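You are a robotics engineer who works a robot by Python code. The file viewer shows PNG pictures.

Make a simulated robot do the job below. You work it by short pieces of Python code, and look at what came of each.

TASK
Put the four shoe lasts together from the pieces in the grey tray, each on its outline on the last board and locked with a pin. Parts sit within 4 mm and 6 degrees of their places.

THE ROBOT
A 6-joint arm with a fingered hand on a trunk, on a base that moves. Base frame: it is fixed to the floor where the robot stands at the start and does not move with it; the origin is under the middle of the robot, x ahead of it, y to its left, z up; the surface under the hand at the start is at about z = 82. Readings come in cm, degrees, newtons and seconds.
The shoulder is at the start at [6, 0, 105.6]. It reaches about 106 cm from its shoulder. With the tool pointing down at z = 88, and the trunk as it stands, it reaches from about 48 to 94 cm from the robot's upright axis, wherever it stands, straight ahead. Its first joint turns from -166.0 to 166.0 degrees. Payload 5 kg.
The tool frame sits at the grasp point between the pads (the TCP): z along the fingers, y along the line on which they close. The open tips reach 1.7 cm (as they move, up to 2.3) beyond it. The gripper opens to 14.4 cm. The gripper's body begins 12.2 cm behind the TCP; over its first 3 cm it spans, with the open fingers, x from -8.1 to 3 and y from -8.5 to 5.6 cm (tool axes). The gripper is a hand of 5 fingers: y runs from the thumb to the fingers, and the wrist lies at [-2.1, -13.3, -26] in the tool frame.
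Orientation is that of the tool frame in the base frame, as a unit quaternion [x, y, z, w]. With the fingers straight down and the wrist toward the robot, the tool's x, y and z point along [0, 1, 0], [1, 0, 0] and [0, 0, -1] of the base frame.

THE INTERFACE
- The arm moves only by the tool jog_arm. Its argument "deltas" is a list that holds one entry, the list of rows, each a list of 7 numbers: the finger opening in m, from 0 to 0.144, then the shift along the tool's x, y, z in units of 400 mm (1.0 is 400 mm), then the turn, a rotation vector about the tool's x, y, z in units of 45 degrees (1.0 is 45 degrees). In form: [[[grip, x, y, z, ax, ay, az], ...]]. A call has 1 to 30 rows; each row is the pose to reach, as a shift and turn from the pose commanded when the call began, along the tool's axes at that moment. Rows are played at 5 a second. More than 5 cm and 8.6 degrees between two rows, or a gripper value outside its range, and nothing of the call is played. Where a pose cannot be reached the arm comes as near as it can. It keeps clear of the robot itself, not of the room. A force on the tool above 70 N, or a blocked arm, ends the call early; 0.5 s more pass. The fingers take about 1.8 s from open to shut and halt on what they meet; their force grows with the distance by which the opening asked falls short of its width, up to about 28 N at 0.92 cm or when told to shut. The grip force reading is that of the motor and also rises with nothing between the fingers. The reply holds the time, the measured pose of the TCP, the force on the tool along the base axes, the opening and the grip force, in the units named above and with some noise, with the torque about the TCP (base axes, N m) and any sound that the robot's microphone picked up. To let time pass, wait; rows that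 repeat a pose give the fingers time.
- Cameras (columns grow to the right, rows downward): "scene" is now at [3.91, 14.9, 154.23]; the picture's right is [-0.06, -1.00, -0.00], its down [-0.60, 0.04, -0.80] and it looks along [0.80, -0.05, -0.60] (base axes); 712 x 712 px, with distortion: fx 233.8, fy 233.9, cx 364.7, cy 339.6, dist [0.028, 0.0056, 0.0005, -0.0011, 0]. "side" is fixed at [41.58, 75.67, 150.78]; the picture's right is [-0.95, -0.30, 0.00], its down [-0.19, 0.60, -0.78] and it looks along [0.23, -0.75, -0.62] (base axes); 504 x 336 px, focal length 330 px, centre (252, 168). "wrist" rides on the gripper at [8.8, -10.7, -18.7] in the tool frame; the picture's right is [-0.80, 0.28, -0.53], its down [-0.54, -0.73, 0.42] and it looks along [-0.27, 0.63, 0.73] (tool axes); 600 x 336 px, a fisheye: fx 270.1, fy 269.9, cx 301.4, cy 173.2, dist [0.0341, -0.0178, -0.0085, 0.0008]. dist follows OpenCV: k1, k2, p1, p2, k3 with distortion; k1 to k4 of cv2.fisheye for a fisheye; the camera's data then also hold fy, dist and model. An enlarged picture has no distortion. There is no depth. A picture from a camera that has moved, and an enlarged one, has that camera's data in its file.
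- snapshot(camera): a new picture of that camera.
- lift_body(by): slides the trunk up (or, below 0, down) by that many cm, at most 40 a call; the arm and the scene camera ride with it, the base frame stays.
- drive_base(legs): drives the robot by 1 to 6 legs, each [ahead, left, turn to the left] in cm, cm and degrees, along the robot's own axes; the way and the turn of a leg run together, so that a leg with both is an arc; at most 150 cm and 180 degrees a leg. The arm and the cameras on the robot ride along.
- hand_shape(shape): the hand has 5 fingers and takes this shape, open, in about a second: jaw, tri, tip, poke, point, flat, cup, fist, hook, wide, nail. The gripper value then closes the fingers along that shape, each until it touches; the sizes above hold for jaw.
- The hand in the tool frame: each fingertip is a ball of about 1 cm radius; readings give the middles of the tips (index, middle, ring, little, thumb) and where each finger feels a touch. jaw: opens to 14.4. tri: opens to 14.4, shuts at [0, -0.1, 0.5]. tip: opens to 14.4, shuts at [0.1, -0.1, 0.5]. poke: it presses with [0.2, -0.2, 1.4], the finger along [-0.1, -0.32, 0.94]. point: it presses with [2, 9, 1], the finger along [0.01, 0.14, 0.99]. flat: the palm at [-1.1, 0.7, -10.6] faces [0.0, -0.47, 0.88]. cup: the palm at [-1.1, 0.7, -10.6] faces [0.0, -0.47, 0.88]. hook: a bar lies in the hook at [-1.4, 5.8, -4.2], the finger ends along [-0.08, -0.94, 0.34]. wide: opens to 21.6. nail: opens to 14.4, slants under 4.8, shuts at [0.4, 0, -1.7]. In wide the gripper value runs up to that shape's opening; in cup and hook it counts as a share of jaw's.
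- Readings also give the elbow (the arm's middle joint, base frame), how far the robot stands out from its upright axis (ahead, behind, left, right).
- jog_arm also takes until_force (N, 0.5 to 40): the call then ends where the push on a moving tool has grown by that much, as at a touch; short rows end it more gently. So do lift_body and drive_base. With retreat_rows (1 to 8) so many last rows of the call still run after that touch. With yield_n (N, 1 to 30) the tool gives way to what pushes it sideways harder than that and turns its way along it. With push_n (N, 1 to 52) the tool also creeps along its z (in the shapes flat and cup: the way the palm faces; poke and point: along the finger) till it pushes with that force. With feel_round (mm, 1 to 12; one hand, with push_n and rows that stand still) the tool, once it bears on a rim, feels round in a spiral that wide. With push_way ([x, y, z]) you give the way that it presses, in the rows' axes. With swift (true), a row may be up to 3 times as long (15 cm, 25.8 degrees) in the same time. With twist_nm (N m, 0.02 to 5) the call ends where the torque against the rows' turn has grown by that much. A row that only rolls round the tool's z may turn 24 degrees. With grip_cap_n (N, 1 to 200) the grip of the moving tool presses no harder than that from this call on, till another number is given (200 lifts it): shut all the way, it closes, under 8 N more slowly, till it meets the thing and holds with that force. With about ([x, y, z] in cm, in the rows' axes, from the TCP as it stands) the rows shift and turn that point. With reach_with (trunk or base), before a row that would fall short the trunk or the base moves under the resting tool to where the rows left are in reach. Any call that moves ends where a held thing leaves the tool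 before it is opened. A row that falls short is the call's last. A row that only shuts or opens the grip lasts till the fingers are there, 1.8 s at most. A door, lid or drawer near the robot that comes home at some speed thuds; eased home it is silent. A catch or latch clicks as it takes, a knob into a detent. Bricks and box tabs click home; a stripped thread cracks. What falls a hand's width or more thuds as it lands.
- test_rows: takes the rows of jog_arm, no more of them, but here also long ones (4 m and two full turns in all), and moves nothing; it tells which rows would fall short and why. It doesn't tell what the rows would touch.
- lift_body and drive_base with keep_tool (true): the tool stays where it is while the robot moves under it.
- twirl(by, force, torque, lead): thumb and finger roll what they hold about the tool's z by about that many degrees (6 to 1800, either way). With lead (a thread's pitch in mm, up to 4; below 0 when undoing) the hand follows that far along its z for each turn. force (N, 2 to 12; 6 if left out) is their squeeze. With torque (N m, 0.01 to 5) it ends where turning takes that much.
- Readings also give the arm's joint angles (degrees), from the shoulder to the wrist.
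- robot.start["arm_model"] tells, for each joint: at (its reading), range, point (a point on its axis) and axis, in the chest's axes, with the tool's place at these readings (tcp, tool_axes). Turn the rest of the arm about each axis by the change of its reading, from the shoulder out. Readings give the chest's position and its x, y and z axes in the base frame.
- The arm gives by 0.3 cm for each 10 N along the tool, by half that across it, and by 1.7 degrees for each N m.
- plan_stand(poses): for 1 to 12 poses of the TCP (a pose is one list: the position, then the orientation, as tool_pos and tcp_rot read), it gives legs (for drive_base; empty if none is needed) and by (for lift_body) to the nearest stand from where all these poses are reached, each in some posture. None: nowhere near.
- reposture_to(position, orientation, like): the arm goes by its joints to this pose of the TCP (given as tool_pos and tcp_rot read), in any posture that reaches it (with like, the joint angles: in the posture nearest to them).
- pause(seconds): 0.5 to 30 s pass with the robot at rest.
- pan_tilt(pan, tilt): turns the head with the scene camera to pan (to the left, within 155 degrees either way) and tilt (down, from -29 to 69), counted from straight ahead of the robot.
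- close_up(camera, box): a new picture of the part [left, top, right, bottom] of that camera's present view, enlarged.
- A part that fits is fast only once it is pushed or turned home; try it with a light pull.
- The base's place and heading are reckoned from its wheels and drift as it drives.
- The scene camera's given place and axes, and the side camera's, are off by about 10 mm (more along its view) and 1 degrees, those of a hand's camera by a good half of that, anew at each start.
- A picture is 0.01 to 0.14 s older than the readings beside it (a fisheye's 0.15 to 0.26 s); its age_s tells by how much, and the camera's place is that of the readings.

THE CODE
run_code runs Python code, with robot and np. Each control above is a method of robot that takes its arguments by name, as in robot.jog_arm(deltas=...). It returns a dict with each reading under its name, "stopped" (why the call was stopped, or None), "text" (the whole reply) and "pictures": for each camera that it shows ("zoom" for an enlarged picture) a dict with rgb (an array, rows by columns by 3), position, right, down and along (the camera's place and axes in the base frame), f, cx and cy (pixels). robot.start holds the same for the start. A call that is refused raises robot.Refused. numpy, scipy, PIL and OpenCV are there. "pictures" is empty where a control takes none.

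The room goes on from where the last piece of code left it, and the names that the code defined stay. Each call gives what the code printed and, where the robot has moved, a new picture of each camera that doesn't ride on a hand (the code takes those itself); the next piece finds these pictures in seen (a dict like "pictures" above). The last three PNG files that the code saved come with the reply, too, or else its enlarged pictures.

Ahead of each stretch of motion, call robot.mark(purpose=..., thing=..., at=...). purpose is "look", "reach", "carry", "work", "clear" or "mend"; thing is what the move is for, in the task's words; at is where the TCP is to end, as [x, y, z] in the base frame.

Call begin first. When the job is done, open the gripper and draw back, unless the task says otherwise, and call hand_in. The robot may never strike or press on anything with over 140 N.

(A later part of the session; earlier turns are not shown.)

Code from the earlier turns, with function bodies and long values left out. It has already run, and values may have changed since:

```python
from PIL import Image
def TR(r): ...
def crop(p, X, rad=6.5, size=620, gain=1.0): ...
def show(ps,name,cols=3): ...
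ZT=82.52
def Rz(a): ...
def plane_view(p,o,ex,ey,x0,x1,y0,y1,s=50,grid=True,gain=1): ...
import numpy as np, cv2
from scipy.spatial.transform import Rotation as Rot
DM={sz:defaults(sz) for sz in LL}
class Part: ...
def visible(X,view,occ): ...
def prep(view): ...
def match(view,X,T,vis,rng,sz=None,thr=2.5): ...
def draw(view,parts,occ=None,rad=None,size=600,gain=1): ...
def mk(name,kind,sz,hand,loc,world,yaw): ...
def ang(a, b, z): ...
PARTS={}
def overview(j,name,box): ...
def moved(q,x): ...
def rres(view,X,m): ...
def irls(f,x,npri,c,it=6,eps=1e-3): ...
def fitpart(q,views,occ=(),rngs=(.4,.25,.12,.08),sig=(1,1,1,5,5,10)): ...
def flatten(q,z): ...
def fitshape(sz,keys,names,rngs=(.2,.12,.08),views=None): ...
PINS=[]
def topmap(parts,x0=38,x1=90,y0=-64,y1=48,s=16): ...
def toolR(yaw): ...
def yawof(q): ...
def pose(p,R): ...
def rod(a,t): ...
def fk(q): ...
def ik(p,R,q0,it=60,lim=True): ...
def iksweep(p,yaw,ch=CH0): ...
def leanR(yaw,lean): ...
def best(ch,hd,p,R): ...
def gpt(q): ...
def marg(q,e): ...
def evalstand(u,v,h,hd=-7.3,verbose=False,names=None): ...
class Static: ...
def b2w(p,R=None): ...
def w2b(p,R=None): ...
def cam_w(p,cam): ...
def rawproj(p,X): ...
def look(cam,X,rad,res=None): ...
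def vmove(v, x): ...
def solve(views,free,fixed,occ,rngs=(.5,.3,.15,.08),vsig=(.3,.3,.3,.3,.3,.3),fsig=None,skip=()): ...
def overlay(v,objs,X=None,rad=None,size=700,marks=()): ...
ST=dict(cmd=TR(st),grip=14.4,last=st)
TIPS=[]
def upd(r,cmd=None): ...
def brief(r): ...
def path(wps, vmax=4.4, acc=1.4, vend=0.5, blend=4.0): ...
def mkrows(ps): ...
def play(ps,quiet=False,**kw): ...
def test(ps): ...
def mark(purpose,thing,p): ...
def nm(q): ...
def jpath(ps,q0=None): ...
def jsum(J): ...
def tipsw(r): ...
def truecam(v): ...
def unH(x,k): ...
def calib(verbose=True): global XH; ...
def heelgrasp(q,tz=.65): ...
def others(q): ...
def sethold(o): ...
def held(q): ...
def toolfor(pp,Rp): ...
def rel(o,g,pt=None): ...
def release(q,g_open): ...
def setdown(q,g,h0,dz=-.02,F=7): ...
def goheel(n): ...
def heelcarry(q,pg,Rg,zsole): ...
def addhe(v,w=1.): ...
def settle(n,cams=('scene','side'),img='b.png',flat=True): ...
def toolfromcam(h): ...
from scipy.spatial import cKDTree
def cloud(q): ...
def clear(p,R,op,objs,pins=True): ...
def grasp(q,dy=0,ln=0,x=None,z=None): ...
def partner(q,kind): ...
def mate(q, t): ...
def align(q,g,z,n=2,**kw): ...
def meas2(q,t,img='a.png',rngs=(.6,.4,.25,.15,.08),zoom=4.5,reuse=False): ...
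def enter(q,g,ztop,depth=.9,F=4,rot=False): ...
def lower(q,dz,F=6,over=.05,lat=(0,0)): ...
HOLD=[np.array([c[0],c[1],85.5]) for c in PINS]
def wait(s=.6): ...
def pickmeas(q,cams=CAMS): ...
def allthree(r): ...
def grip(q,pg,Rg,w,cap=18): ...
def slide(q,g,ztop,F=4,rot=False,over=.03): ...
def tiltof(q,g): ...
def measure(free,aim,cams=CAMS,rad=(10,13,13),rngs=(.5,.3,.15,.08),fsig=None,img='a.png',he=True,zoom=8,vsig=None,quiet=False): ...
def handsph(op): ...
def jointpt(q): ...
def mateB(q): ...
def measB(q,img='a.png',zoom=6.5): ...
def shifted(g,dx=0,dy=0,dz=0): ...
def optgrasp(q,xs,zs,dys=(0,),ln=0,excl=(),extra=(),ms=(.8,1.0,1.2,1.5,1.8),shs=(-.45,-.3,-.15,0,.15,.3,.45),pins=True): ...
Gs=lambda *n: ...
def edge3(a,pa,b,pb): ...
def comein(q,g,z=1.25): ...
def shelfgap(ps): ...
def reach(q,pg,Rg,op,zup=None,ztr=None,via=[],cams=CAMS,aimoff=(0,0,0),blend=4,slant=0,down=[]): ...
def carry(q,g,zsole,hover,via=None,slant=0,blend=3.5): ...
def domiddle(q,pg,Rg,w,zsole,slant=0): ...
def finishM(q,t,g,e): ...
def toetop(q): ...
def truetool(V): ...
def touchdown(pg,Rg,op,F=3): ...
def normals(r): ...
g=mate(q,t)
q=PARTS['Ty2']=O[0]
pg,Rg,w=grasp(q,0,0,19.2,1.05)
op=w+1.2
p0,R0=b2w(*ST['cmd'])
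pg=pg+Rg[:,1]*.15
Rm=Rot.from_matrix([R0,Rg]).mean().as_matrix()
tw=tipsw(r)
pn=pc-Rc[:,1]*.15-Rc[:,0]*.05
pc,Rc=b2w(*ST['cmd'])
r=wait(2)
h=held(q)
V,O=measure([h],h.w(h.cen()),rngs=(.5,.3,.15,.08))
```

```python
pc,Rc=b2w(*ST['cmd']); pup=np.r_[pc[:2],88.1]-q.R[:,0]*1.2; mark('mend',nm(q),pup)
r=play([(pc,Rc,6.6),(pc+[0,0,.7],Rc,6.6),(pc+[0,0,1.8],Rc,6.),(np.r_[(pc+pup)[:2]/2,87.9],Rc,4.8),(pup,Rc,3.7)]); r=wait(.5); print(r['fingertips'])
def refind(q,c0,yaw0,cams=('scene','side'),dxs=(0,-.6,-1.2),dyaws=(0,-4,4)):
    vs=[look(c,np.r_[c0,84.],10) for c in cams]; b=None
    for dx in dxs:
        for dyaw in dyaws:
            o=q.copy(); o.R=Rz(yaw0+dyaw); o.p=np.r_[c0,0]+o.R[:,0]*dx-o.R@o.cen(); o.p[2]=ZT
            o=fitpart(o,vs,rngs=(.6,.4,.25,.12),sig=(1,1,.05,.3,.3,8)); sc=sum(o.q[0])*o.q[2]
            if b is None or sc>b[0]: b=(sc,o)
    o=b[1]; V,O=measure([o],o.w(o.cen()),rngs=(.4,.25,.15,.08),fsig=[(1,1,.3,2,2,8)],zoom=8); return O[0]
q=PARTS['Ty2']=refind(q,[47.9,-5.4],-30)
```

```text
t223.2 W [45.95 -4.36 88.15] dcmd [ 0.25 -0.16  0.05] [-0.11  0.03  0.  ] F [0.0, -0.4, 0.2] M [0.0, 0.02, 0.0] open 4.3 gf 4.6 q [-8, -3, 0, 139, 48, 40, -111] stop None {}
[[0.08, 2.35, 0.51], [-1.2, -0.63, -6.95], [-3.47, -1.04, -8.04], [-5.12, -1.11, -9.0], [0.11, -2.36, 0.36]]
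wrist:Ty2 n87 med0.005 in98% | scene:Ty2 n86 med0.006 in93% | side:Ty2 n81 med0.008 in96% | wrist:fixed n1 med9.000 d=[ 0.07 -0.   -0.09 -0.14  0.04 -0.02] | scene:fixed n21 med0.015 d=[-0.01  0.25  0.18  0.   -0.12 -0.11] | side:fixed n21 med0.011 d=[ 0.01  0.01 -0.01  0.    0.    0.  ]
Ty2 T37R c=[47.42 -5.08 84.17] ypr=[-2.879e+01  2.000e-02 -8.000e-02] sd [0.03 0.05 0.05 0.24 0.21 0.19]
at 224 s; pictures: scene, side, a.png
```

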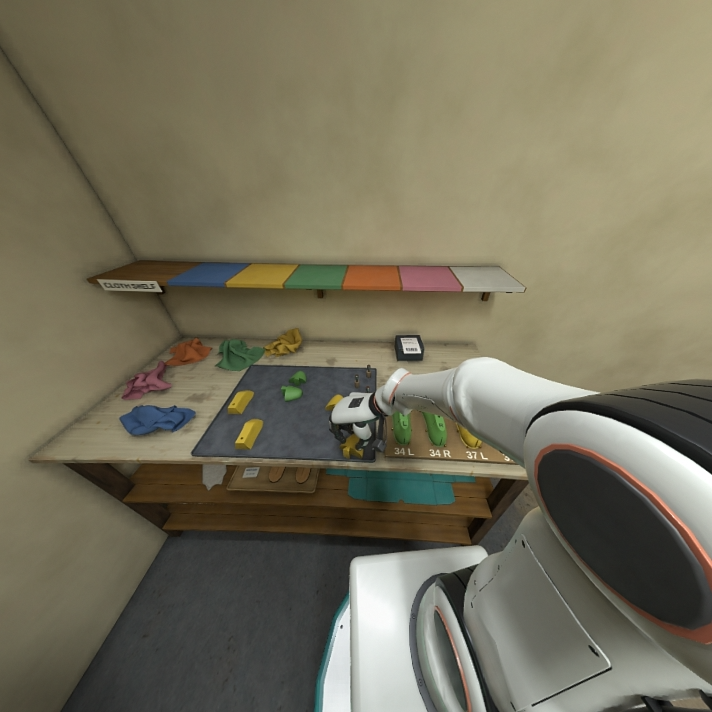

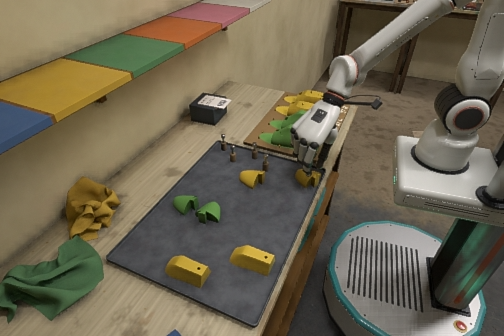

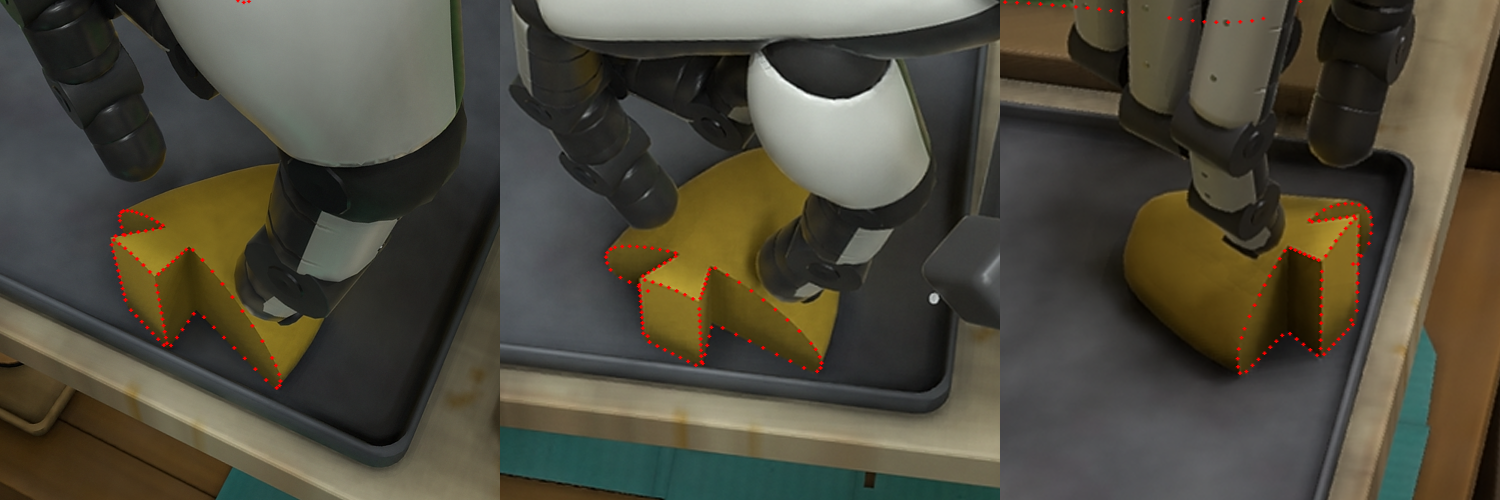

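```python
import inspect
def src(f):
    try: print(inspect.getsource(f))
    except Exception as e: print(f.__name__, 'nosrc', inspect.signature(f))
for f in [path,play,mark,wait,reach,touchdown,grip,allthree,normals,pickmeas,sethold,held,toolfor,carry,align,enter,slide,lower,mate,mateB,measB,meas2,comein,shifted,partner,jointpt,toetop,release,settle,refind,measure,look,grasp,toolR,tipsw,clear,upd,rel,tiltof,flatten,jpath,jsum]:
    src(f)
print(ST)
print(DM)
```

```text
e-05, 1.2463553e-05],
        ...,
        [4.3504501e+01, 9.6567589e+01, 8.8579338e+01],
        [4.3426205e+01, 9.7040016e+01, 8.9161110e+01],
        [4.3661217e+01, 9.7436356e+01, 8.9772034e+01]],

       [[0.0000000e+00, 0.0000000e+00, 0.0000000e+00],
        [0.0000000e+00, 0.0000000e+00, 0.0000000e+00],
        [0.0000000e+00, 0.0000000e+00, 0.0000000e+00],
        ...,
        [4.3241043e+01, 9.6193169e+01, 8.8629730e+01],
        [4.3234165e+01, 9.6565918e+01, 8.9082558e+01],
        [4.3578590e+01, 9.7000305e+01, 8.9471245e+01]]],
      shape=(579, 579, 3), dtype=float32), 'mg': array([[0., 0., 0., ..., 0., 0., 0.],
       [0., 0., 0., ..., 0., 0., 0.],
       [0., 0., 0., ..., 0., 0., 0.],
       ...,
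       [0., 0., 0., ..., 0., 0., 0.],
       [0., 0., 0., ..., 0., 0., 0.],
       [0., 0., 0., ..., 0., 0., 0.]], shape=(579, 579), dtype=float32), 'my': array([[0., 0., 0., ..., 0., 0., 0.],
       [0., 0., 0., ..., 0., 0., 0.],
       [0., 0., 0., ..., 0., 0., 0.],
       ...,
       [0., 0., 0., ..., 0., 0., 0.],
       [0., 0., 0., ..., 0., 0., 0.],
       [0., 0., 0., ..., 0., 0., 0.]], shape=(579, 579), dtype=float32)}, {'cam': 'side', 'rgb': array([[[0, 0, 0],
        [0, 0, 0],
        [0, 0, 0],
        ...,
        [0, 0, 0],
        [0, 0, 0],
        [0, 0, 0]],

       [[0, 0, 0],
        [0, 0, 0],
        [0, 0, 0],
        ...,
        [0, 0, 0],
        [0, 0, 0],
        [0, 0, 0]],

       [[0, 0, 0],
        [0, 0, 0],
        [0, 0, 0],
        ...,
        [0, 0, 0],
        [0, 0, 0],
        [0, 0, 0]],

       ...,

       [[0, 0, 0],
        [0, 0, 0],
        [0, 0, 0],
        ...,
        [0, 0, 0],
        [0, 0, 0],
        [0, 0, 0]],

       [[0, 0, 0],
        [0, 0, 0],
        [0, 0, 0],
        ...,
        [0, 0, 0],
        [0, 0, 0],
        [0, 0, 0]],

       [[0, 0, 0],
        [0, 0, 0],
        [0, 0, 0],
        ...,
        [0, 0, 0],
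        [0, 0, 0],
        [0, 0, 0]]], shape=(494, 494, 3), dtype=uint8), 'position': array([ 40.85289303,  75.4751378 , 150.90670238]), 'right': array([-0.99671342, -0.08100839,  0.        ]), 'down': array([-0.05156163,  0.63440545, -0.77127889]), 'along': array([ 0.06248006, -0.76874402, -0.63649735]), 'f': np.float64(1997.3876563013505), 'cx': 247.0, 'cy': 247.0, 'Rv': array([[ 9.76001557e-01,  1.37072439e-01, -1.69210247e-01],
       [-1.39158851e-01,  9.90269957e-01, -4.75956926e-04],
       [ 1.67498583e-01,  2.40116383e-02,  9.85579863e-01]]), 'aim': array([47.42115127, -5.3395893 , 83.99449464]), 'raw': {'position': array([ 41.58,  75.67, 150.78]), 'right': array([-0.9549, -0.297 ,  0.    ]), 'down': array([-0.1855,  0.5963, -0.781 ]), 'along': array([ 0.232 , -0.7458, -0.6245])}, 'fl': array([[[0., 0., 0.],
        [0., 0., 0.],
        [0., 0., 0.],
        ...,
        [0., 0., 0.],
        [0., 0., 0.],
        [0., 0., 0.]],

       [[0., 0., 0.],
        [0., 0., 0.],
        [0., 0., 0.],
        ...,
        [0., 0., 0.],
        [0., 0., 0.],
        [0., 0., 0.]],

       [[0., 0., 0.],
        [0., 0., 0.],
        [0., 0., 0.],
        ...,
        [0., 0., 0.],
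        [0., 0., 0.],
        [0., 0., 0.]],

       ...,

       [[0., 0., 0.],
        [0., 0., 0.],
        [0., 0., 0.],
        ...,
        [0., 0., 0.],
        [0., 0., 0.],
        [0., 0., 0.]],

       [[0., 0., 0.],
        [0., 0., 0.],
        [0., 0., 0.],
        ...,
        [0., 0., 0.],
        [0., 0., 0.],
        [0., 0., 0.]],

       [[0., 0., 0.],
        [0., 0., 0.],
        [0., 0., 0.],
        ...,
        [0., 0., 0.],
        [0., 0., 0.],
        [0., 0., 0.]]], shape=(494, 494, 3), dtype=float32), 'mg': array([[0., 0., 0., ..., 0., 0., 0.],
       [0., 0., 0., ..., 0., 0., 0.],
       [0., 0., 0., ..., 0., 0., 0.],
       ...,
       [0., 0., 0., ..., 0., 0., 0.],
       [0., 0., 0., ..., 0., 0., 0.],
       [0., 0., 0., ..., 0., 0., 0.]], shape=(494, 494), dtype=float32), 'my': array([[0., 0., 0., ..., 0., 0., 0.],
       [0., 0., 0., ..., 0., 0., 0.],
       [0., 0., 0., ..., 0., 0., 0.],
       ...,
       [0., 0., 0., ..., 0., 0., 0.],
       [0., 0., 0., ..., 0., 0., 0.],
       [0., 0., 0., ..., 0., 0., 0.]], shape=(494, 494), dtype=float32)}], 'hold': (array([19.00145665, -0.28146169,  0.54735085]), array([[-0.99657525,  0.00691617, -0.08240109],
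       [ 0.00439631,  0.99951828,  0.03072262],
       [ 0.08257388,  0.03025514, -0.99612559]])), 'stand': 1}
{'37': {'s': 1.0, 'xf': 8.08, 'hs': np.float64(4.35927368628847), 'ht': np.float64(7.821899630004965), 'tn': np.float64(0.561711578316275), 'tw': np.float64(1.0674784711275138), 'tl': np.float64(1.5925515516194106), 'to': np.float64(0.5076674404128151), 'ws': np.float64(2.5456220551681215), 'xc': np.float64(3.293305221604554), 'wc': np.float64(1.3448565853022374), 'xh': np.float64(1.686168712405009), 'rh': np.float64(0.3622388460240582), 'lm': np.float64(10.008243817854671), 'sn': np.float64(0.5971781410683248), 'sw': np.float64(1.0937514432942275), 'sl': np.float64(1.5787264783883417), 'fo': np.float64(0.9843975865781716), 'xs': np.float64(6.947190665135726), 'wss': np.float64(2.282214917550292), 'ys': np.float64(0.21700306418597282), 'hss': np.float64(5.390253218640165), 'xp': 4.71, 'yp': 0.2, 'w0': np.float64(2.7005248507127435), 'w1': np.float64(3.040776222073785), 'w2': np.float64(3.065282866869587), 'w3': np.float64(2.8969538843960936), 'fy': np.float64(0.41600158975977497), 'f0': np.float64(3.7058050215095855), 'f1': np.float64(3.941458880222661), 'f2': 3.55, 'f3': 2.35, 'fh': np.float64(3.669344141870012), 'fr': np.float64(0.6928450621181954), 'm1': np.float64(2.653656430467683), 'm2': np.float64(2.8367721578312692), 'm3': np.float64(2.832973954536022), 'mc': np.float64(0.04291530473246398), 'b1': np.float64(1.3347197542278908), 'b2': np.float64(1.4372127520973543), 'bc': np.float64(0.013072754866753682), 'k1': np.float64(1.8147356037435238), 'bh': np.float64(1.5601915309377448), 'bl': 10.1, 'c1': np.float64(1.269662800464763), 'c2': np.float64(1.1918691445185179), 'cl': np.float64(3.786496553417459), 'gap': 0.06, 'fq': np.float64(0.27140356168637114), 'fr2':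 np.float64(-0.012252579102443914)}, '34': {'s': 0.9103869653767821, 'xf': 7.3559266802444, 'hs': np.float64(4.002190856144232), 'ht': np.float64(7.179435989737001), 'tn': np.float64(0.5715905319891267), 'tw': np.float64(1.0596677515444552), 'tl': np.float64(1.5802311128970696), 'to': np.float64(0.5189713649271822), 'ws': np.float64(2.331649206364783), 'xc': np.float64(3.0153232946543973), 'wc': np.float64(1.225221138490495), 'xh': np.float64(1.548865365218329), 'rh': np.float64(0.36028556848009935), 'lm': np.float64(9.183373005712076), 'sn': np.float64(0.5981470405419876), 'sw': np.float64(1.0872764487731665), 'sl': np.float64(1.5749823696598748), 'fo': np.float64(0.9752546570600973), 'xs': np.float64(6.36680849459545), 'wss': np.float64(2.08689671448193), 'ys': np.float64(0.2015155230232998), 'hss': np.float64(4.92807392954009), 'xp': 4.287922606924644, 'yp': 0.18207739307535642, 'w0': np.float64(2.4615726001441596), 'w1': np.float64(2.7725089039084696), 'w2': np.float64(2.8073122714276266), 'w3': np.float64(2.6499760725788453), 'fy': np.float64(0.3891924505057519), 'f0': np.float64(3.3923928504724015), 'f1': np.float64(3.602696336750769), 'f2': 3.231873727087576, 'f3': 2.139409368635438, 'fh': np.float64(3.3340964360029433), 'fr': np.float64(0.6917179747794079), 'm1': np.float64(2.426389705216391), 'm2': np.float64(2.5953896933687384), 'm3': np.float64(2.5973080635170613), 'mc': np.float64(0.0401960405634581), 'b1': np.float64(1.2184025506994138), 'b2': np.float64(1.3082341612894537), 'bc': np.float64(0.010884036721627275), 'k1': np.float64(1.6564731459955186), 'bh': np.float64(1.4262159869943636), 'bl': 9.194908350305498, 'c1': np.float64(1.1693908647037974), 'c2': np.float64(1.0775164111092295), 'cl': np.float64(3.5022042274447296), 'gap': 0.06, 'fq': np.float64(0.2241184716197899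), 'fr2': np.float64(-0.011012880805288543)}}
at 224 s; pictures: none, as the robot has not moved
```

```python
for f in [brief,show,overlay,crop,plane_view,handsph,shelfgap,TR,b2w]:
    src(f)
print(ST['last']['text'])
print({n:(p.w(p.cen()).round(2),round(yawof(p),1)) for n,p in PARTS.items()})
print(PINS,HOLD)
```

```text
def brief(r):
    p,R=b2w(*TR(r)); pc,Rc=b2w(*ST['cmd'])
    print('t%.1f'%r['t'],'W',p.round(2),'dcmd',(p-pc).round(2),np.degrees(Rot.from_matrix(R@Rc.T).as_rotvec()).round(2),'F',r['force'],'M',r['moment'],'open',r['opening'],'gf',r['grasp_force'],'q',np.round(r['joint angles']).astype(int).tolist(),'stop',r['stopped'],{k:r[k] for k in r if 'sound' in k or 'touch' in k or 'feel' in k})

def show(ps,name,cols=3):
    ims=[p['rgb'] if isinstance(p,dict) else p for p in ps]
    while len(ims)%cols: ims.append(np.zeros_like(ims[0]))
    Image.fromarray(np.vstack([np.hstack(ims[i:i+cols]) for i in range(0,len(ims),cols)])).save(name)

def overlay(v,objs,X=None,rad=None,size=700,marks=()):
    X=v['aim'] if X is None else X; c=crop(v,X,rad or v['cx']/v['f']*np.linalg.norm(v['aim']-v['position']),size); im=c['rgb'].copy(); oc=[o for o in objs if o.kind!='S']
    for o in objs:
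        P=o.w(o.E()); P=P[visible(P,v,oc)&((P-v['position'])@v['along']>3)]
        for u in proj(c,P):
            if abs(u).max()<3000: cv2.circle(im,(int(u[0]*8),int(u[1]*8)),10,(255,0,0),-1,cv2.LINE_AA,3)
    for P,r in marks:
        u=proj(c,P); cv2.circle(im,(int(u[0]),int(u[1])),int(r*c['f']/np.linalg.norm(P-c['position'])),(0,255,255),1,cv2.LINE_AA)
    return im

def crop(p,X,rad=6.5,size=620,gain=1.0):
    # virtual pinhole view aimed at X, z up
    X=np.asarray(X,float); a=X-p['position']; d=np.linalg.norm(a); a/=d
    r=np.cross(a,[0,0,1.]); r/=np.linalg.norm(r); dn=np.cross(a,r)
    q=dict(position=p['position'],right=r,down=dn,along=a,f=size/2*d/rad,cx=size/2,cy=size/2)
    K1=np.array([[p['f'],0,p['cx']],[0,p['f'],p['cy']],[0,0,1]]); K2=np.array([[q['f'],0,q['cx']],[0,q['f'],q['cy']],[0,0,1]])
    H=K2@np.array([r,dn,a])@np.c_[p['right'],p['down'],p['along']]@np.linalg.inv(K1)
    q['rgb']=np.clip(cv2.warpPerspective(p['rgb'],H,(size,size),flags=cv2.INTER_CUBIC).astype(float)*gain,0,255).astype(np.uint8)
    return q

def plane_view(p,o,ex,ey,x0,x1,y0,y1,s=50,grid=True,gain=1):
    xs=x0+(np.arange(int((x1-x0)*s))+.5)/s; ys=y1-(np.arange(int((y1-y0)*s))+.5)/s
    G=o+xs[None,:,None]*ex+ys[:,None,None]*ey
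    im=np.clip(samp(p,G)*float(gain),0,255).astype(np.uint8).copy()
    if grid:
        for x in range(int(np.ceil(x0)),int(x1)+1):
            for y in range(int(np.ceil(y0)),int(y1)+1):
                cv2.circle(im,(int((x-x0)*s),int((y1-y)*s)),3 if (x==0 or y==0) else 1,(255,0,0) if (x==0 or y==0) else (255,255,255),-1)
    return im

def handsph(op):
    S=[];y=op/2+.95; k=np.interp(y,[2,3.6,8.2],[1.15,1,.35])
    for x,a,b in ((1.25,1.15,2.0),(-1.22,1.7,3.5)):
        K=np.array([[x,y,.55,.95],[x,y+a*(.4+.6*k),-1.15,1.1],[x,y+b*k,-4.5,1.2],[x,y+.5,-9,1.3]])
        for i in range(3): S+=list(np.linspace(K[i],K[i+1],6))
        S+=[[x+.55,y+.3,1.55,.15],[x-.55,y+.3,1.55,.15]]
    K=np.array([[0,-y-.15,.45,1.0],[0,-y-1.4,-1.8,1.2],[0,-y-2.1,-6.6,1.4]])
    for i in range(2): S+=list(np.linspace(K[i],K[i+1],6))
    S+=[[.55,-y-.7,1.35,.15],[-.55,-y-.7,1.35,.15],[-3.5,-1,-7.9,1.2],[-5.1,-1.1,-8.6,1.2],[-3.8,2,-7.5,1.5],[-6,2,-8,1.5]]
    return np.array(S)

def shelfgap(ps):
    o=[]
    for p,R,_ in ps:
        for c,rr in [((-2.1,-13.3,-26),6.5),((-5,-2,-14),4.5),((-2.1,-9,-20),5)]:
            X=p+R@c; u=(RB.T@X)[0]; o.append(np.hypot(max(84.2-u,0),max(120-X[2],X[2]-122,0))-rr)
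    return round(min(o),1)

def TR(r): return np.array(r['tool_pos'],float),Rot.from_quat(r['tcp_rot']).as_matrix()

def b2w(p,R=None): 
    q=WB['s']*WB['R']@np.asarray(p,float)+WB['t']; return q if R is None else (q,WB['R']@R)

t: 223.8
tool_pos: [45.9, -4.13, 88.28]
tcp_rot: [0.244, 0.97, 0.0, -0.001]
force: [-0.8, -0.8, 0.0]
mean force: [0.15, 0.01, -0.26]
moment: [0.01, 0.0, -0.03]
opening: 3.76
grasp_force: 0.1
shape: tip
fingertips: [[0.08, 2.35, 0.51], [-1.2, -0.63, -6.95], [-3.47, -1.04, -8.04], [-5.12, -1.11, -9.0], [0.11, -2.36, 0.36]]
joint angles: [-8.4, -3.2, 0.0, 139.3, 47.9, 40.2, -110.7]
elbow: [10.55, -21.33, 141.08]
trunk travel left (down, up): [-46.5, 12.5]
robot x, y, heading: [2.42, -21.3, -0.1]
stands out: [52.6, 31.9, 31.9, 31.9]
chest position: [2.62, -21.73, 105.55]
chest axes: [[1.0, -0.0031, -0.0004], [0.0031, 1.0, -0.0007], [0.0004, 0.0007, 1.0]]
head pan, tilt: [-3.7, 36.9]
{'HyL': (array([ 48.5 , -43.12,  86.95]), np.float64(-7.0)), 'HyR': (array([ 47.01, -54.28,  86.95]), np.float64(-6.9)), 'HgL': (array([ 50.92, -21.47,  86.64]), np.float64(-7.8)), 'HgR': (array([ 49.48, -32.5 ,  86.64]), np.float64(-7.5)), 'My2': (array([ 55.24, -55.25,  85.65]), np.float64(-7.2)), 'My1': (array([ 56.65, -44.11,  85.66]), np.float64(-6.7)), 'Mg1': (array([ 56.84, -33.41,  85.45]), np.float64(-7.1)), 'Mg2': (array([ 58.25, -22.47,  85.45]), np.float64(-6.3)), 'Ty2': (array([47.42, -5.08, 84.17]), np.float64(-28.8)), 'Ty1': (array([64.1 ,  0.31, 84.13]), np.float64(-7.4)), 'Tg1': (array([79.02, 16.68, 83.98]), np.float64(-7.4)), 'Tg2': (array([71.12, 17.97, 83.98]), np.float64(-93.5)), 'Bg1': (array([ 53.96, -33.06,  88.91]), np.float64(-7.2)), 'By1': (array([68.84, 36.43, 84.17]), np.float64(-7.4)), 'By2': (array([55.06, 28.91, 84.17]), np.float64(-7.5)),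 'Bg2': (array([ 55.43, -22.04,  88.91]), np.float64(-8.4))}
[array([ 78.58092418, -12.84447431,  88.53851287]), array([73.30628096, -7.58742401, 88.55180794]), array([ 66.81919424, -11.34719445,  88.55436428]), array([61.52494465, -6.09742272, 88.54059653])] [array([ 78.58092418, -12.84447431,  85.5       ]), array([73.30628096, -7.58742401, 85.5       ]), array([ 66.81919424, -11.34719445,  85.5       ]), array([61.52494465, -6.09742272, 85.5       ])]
at 224 s; pictures: none, as the robot has not moved
```

```python
q=PARTS['Ty2']; flatten(q,ZT)
V,O=measure([q],q.w(q.cen()),rngs=(.3,.15,.08),fsig=[(.5,.5,.02,.1,.1,5)],zoom=7)
print(rel(O[0],q))
s=robot.snapshot(camera='side')['pictures']['side']; Image.fromarray(s['rgb']).resize((1008,672),Image.BICUBIC).save('b.png')
vs=[look(c,np.array([60,-38,85.]),26) for c in ('scene','side')]
show([cv2.resize(v['rgb'],(800,800),interpolation=cv2.INTER_AREA) for v in vs],'c.png',2)
```

```text
wrist:Ty2 n87 med0.006 in99% | scene:Ty2 n86 med0.007 in90% | side:Ty2 n81 med0.008 in95% | wrist:fixed n1 med9.000 d=[ 0.09 -0.04 -0.15 -0.08  0.05 -0.03] | scene:fixed n23 med0.015 d=[-0.07  0.22  0.25  0.02 -0.17 -0.03] | side:fixed n18 med0.012 d=[ 0.01  0.01 -0.02  0.    0.    0.  ]
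Ty2 T37R c=[47.43 -5.11 84.13] ypr=[-2.873e+01  1.000e-02 -1.000e-02] sd [0.03 0.04 0.02 0.09 0.09 0.19]
d=[ 0.022 -0.024  0.007] rot=[-0.01  0.01  0.05]
at 224 s; pictures: a.png, b.png, c.png
```

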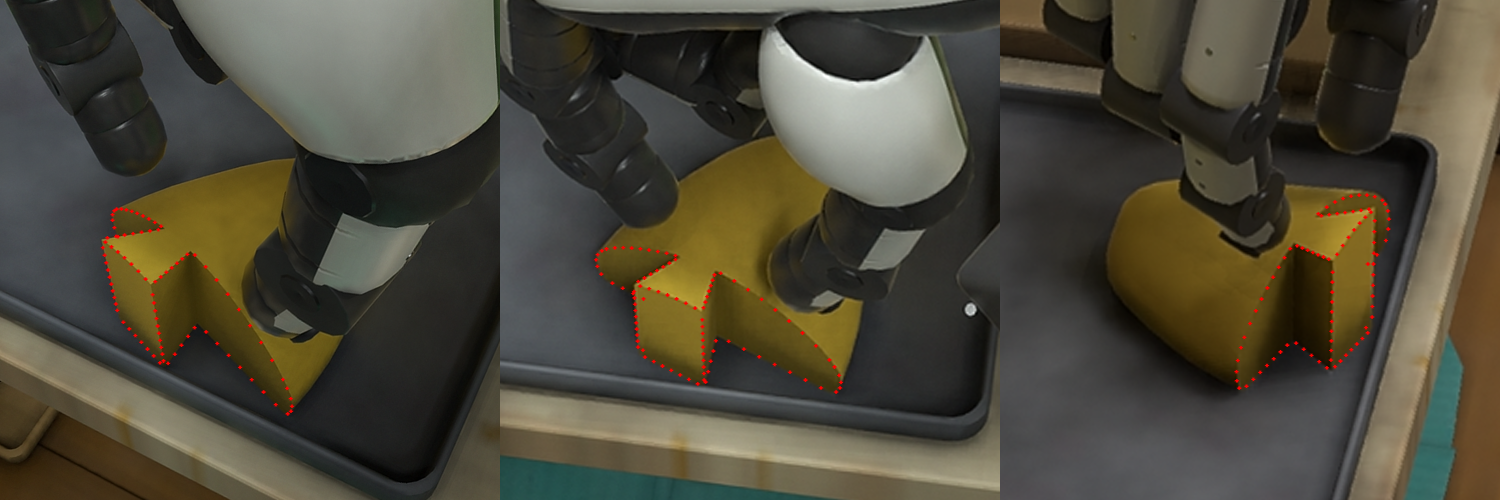

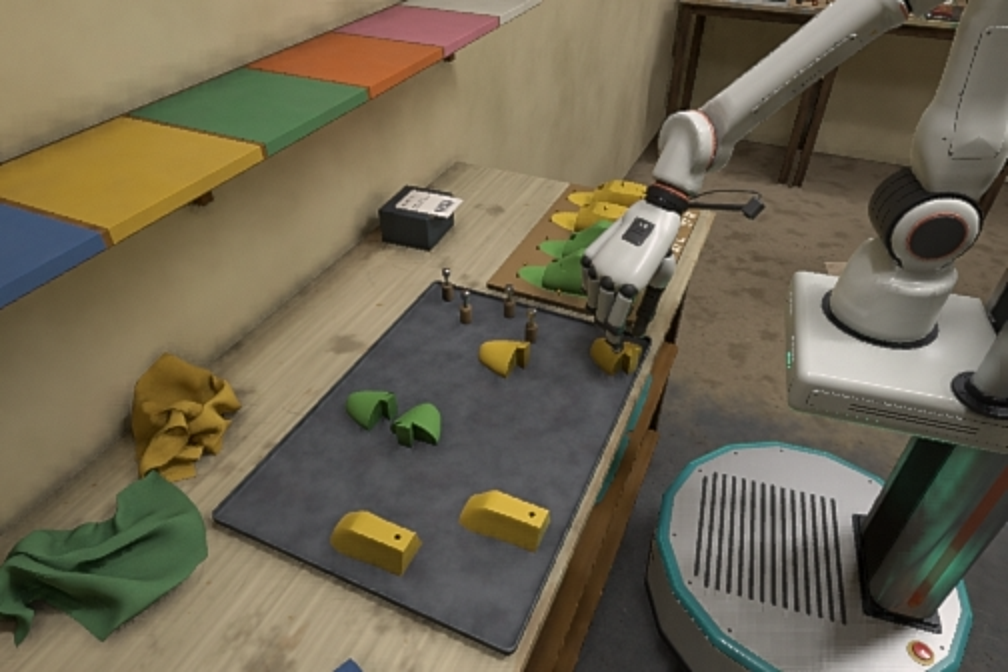

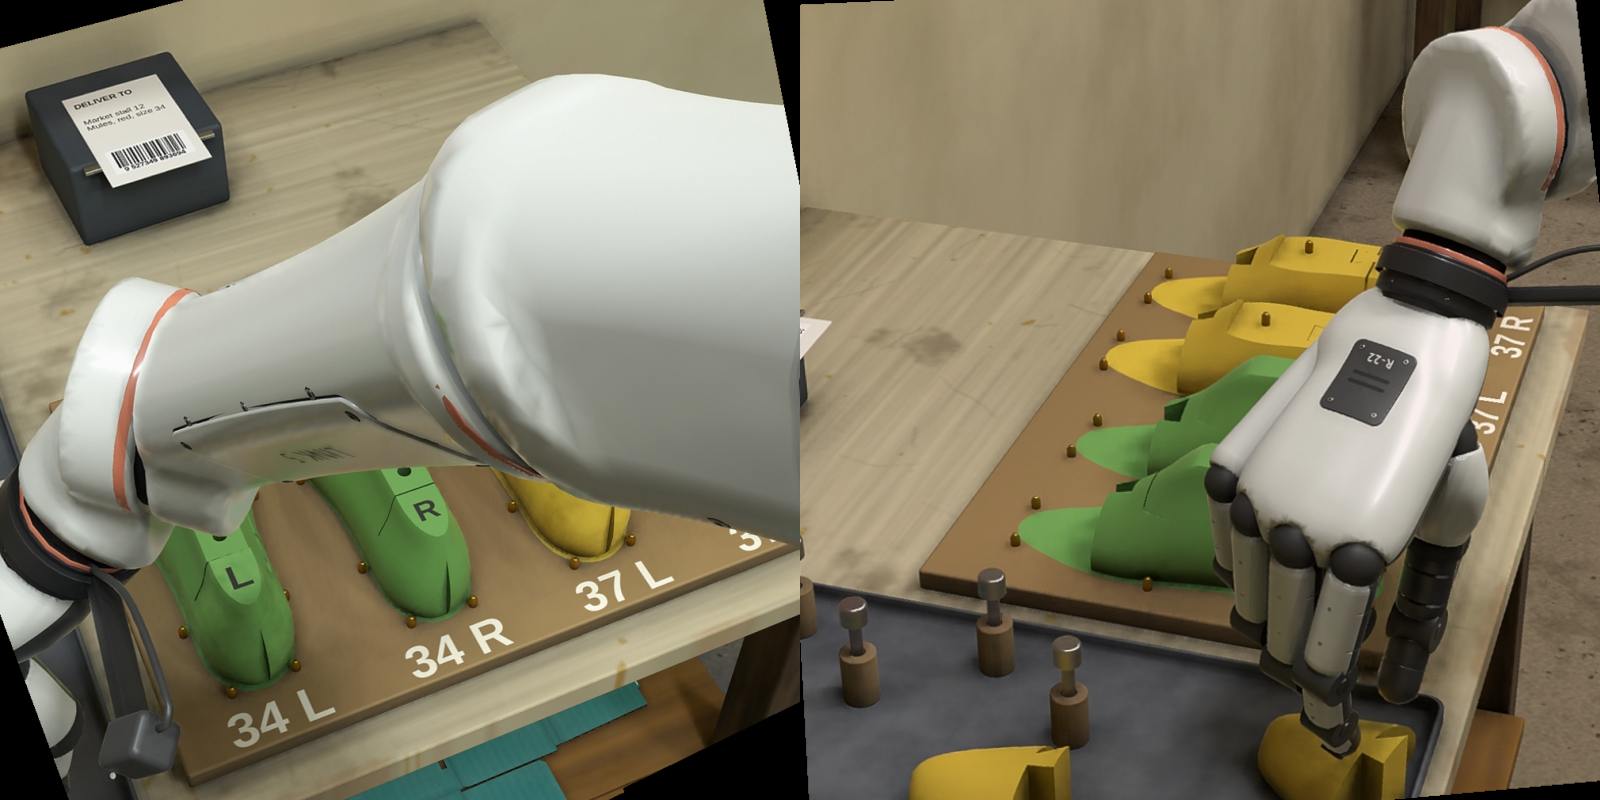

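```python
PARTS['Ty2']=O[0]; q=PARTS['Ty2']; flatten(q,ZT)
for t in TIPS[-14:]: print(t[0],t[1],t[2],t[3][0],t[3][4],round(np.linalg.norm(t[3][0]-t[3][4]),2))
def facex(q): d=DM[q.sz]; return d['xf']+d['lm']+.12
def tgrasp(q,dx=-1.15,z=None,dy=0,ln=0):
    d=DM[q.sz]; z=z or toetop(q)-1.2
    R=q.R@Rz(dy)@Rot.from_euler('y',-ln,degrees=True).as_matrix()@toolR(0)
    return q.w(np.array([facex(q)+dx,d['fo'],z])*q.mir)-R@[.1,0,.45],R
def tipsph(op):
    y=op/2+.48; S=[]
    K=np.array([[.08,y,.51,.95],[.1,y+1.0,-1.3,1.05],[.1,y+2.2,-4.5,1.2]])
    for i in range(2): S+=list(np.linspace(K[i],K[i+1],6))
    K=np.array([[.11,-y,.36,1.0],[0,-y-1.25,-1.8,1.2],[0,-y-2,-6.6,1.4]])
    for i in range(2): S+=list(np.linspace(K[i],K[i+1],6))
    S+=[[.63,y+.3,1.55,.15],[-.47,y+.3,1.55,.15],[.65,-y-.55,1.35,.15],[-.45,-y-.55,1.35,.15]]
    return np.array(S)
def tclear(p,R,op,objs):
    S=tipsph(op); Xs=p+S[:,:3]@R.T; out={}
    for o in objs:
        if np.linalg.norm(o.w(o.cen())-p)>16: continue
        out[o.name]=round(float((cKDTree(cloud(o)).query(Xs)[0]-S[:,3]).min()),2)
    return out
pg,Rg=tgrasp(q); print(pg,yawof(q))
p0,R0=b2w(*ST['cmd']); print(p0)
ps=path([(np.r_[(p0[:2]+pg[:2]*3)/4,p0[2]+.25],Rg,3.7),(np.r_[pg[:2],pg[2]+1.5],Rg,3.7),(pg,Rg,3.7)],vmax=.7,acc=.5,vend=.2,blend=.5)
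print(len(ps),jsum(jpath(ps)))
for p,R,g in ps: print(p.round(2),tclear(p,R,g,[q]))
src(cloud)
```

```text
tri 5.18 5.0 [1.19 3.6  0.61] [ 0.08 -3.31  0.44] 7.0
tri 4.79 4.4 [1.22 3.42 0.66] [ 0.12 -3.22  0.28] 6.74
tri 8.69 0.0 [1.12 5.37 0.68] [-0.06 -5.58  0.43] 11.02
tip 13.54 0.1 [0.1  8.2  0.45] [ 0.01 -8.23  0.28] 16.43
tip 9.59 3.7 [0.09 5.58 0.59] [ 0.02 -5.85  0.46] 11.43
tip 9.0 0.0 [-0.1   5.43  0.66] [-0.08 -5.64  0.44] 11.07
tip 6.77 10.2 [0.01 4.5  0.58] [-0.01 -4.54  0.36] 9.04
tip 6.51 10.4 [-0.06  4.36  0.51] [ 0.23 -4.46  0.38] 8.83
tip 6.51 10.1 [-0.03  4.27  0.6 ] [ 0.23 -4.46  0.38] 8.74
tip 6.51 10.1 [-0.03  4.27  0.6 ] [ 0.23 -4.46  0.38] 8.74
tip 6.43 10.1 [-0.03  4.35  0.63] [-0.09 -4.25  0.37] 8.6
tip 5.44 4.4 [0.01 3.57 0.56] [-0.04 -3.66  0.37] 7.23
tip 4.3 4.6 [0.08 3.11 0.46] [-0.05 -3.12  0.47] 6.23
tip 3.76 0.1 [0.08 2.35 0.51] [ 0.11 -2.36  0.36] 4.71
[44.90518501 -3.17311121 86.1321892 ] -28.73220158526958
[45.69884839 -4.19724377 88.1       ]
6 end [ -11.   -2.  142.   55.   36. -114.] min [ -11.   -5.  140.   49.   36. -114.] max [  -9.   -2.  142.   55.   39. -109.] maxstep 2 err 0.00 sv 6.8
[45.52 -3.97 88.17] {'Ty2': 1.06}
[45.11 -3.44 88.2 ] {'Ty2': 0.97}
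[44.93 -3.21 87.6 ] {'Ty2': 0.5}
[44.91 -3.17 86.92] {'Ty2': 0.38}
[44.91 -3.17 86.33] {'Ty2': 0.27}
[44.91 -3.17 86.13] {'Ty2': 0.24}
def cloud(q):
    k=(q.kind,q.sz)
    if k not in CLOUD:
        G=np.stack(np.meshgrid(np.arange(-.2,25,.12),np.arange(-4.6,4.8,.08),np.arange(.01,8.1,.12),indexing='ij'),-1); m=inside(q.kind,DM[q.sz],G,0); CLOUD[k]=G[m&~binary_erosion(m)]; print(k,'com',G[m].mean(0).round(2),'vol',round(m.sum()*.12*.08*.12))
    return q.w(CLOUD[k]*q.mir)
at 224 s; pictures: none, as the robot has not moved
```

```python
mark('mend','toe piece of the 37 R last',pg)
r=play(ps,until_force=3); print(r['fingertips'])
V,O=measure([q],q.w(q.cen()),img=None,rngs=(.3,.15,.08),fsig=[(.2,.2,.02,.1,.1,1)]); print(rel(O[0],q))
tw=tipsw(r); print([(O[0].R.T@(tw[i]-O[0].p)).round(2) for i in (0,4)],facex(q))
show([overlay(v,[O[0]],rad=6,size=500,marks=[(tw[i],1.) for i in (0,4)]) for v in V],'a.png',3)
```

```text
t225.6 W [45.01 -3.37 86.2 ] dcmd [ 0.11 -0.2   0.07] [-0.19  0.32 -0.05] F [0.1, -0.6, -0.4] M [0.02, -0.02, 0.0] open 3.9 gf 0.0 q [-11, -2, 0, 141, 54, 36, -113] stop None {'touch': [None, None, None, None, [-0.95, -2.75, 0.79]]}
[[-0.03, 2.91, 0.53], [-1.18, -0.54, -6.72], [-3.49, -1.02, -7.73], [-5.23, -1.06, -8.8], [0.01, -3.05, 0.46]]
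wrist:Ty2 n67 med0.004 in94% | scene:Ty2 n66 med0.008 in95% | side:Ty2 n65 med0.012 in92% | wrist:fixed n1 med9.000 d=[ 0.13  0.03  0.07 -0.02  0.05  0.07] | scene:fixed n37 med0.013 d=[-0.08  0.21  0.27  0.01 -0.17 -0.03] | side:fixed n11 med0.028 d=[ 0.01  0.01 -0.02  0.    0.    0.  ]
Ty2 T37R c=[47.51 -5.13 84.13] ypr=[-2.859e+01  2.000e-02  0.000e+00] sd [0.03 0.04 0.02 0.09 0.09 0.24]
d=[0.081 0.024 0.007] rot=[0.   0.02 0.14]
[array([17.3 ,  3.75,  3.13]), array([17.24, -2.21,  3.23])] 18.208243817854672
at 226 s; pictures: scene, side, a.png
```

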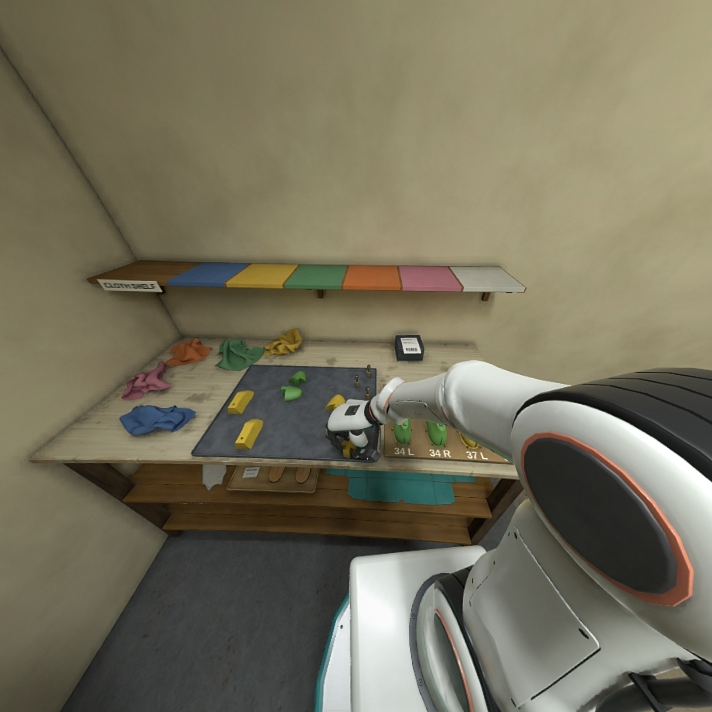

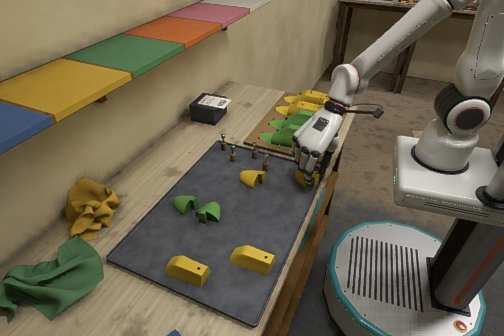

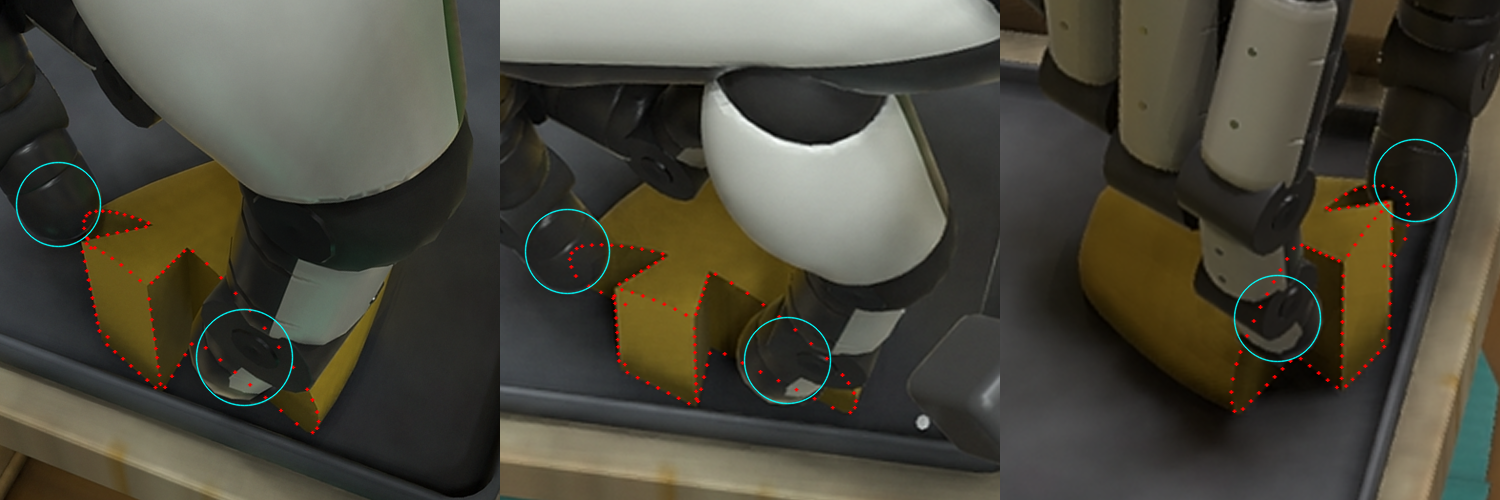

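```python
PARTS['Ty2']=O[0]; q=PARTS['Ty2']; flatten(q,ZT)
pg,Rg=tgrasp(q); pg=pg+np.array([-.08,.12,0])
pc,Rc=b2w(*ST['cmd']); mark('mend','toe piece of the 37 R last',pg)
r=play([((pc+pg)/2,Rg,3.2),(pg,Rg,2.6),(pg,Rg,0)],grip_cap_n=18); print(r['fingertips'])
def both(r): return bool(r['touch'][0]) and bool(r['touch'][4])
if not both(r) or r['grasp_force']<15: r=wait(.5); brief(r); print(r['fingertips'])
normals(r)
V,O=measure([q],q.w(q.cen()),img=None,rngs=(.4,.25,.15,.08)); print(rel(O[0],q))
tw=tipsw(r); print([(O[0].R.T@(tw[i]-O[0].p)).round(2) for i in (0,4)],facex(q))
show([overlay(v,[O[0]],rad=6,size=500,marks=[(tw[i],1.) for i in (0,4)]) for v in V],'a.png',3)
```

```text
t227.1 W [45.09 -3.22 86.23] dcmd [ 0.19 -0.14  0.1 ] [-0.08  0.29 -0.19] F [0.0, -0.3, 1.8] M [0.05, 0.01, -0.01] open 2.49 gf 18.3 q [-11, -2, 0, 141, 54, 36, -114] stop None {'touch': [[0.32, 1.04, 0.41], None, None, None, [0.28, -0.92, 0.29]]}
[[0.23, 1.68, 0.4], [-1.2, -0.4, -8.15], [-3.47, -0.87, -9.1], [-5.2, -0.76, -9.93], [0.13, -1.73, 0.2]]
0 down 1 plan 8 len 0.65
4 down 6 plan 10 len 0.83
wrist:Ty2 n58 med0.006 in81% | scene:Ty2 n58 med0.008 in86% | side:Ty2 n59 med0.009 in93% | wrist:fixed n1 med9.000 d=[ 0.04  0.03 -0.05  0.    0.   -0.03] | scene:fixed n38 med0.008 d=[-0.08  0.23  0.26  0.03 -0.11 -0.11] | side:fixed n19 med0.021 d=[ 0.01  0.01 -0.01  0.    0.    0.  ]
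Ty2 T37R c=[47.6  -4.99 84.13] ypr=[-26.82   0.36  -0.37] sd [0.03 0.05 0.05 0.34 0.29 0.26]
d=[0.014 0.16  0.009] rot=[-0.38  0.36  1.78]
[array([17.08,  2.62,  3.29]), array([17.06, -0.79,  3.48])] 18.208243817854672
at 227 s; pictures: scene, side, a.png
```

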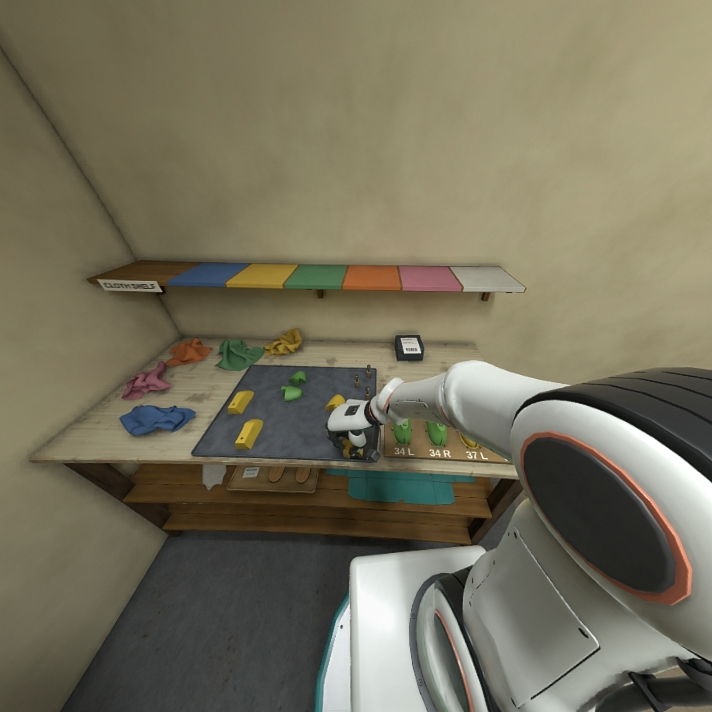

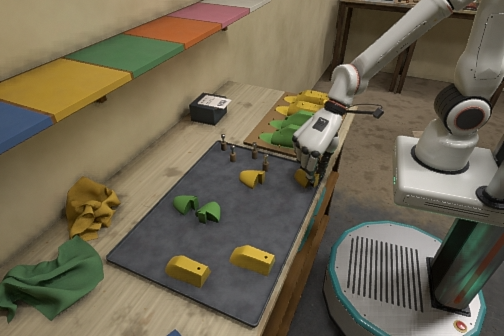

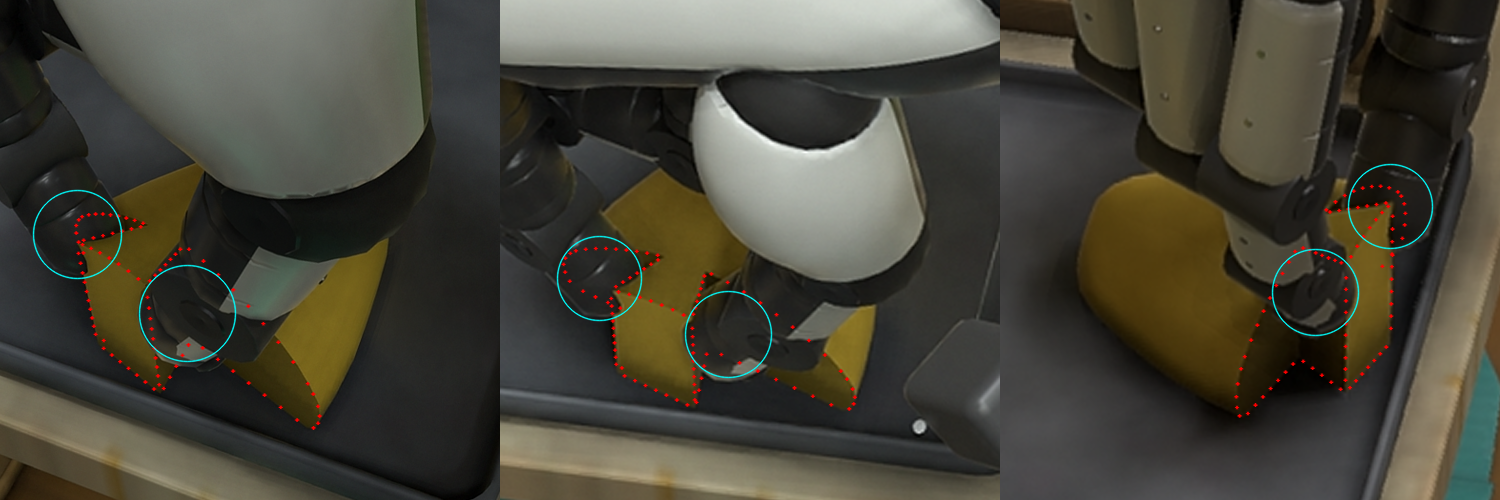

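```python
sethold(O[0]); q=PARTS['Ty2']
p0,R0=b2w(*ST['cmd']); mark('carry',nm(q),p0+[0,0,1.5])
r=play([(p0+[0,0,z],R0,0) for z in (.3,.8,1.3,1.5)]); print(r['fingertips'])
h=held(q); V,O=measure([h],h.w(h.cen()),img=None,rngs=(.8,.5,.3,.15,.08),fsig=[(1,1,1,10,15,10)]); print(rel(O[0],h))
tw=tipsw(r); print([(O[0].R.T@(tw[i]-O[0].p)).round(2) for i in (0,4)],facex(q))
show([overlay(v,[O[0]],rad=6,size=500,marks=[(tw[i],1.) for i in (0,4)]) for v in V],'a.png',3)
```

```text
t228.2 W [44.91 -3.43 87.59] dcmd [ 0.01 -0.35 -0.05] [-0.08  0.29 -0.19] F [0.5, 0.0, -1.2] M [0.01, 0.01, 0.03] open 2.2 gf 17.5 q [-11, -4, 0, 141, 50, 38, -110] stop None {'touch': [[0.39, 1.15, 0.35], None, None, None, [0.33, -0.9, 0.35]]}
[[0.23, 1.68, 0.4], [-1.19, -0.35, -8.33], [-3.42, -0.66, -9.27], [-5.2, -0.78, -9.94], [0.13, -1.62, 0.33]]
wrist:Ty2 n54 med0.005 in87% | scene:Ty2 n58 med0.006 in84% | side:Ty2 n57 med0.014 in88% | wrist:fixed n1 med9.000 d=[ 0.06  0.08 -0.07  0.01  0.08 -0.04] | scene:fixed n25 med0.014 d=[ 0.02  0.26  0.15  0.01 -0.09 -0.09] | side:fixed n54 med0.018 d=[ 0.01 -0.   -0.    0.   -0.    0.  ]
Ty2 T37R c=[47.4  -5.05 85.32] ypr=[-26.76   3.78  -1.21] sd [0.02 0.05 0.05 0.38 0.28 0.29]
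d=[-0.153 -0.138 -0.314] rot=[-0.84  3.42  0.1 ]
[array([17.07,  2.48,  3.3 ]), array([17.04, -0.83,  3.31])] 18.208243817854672
at 228 s; pictures: scene, side, a.png
```

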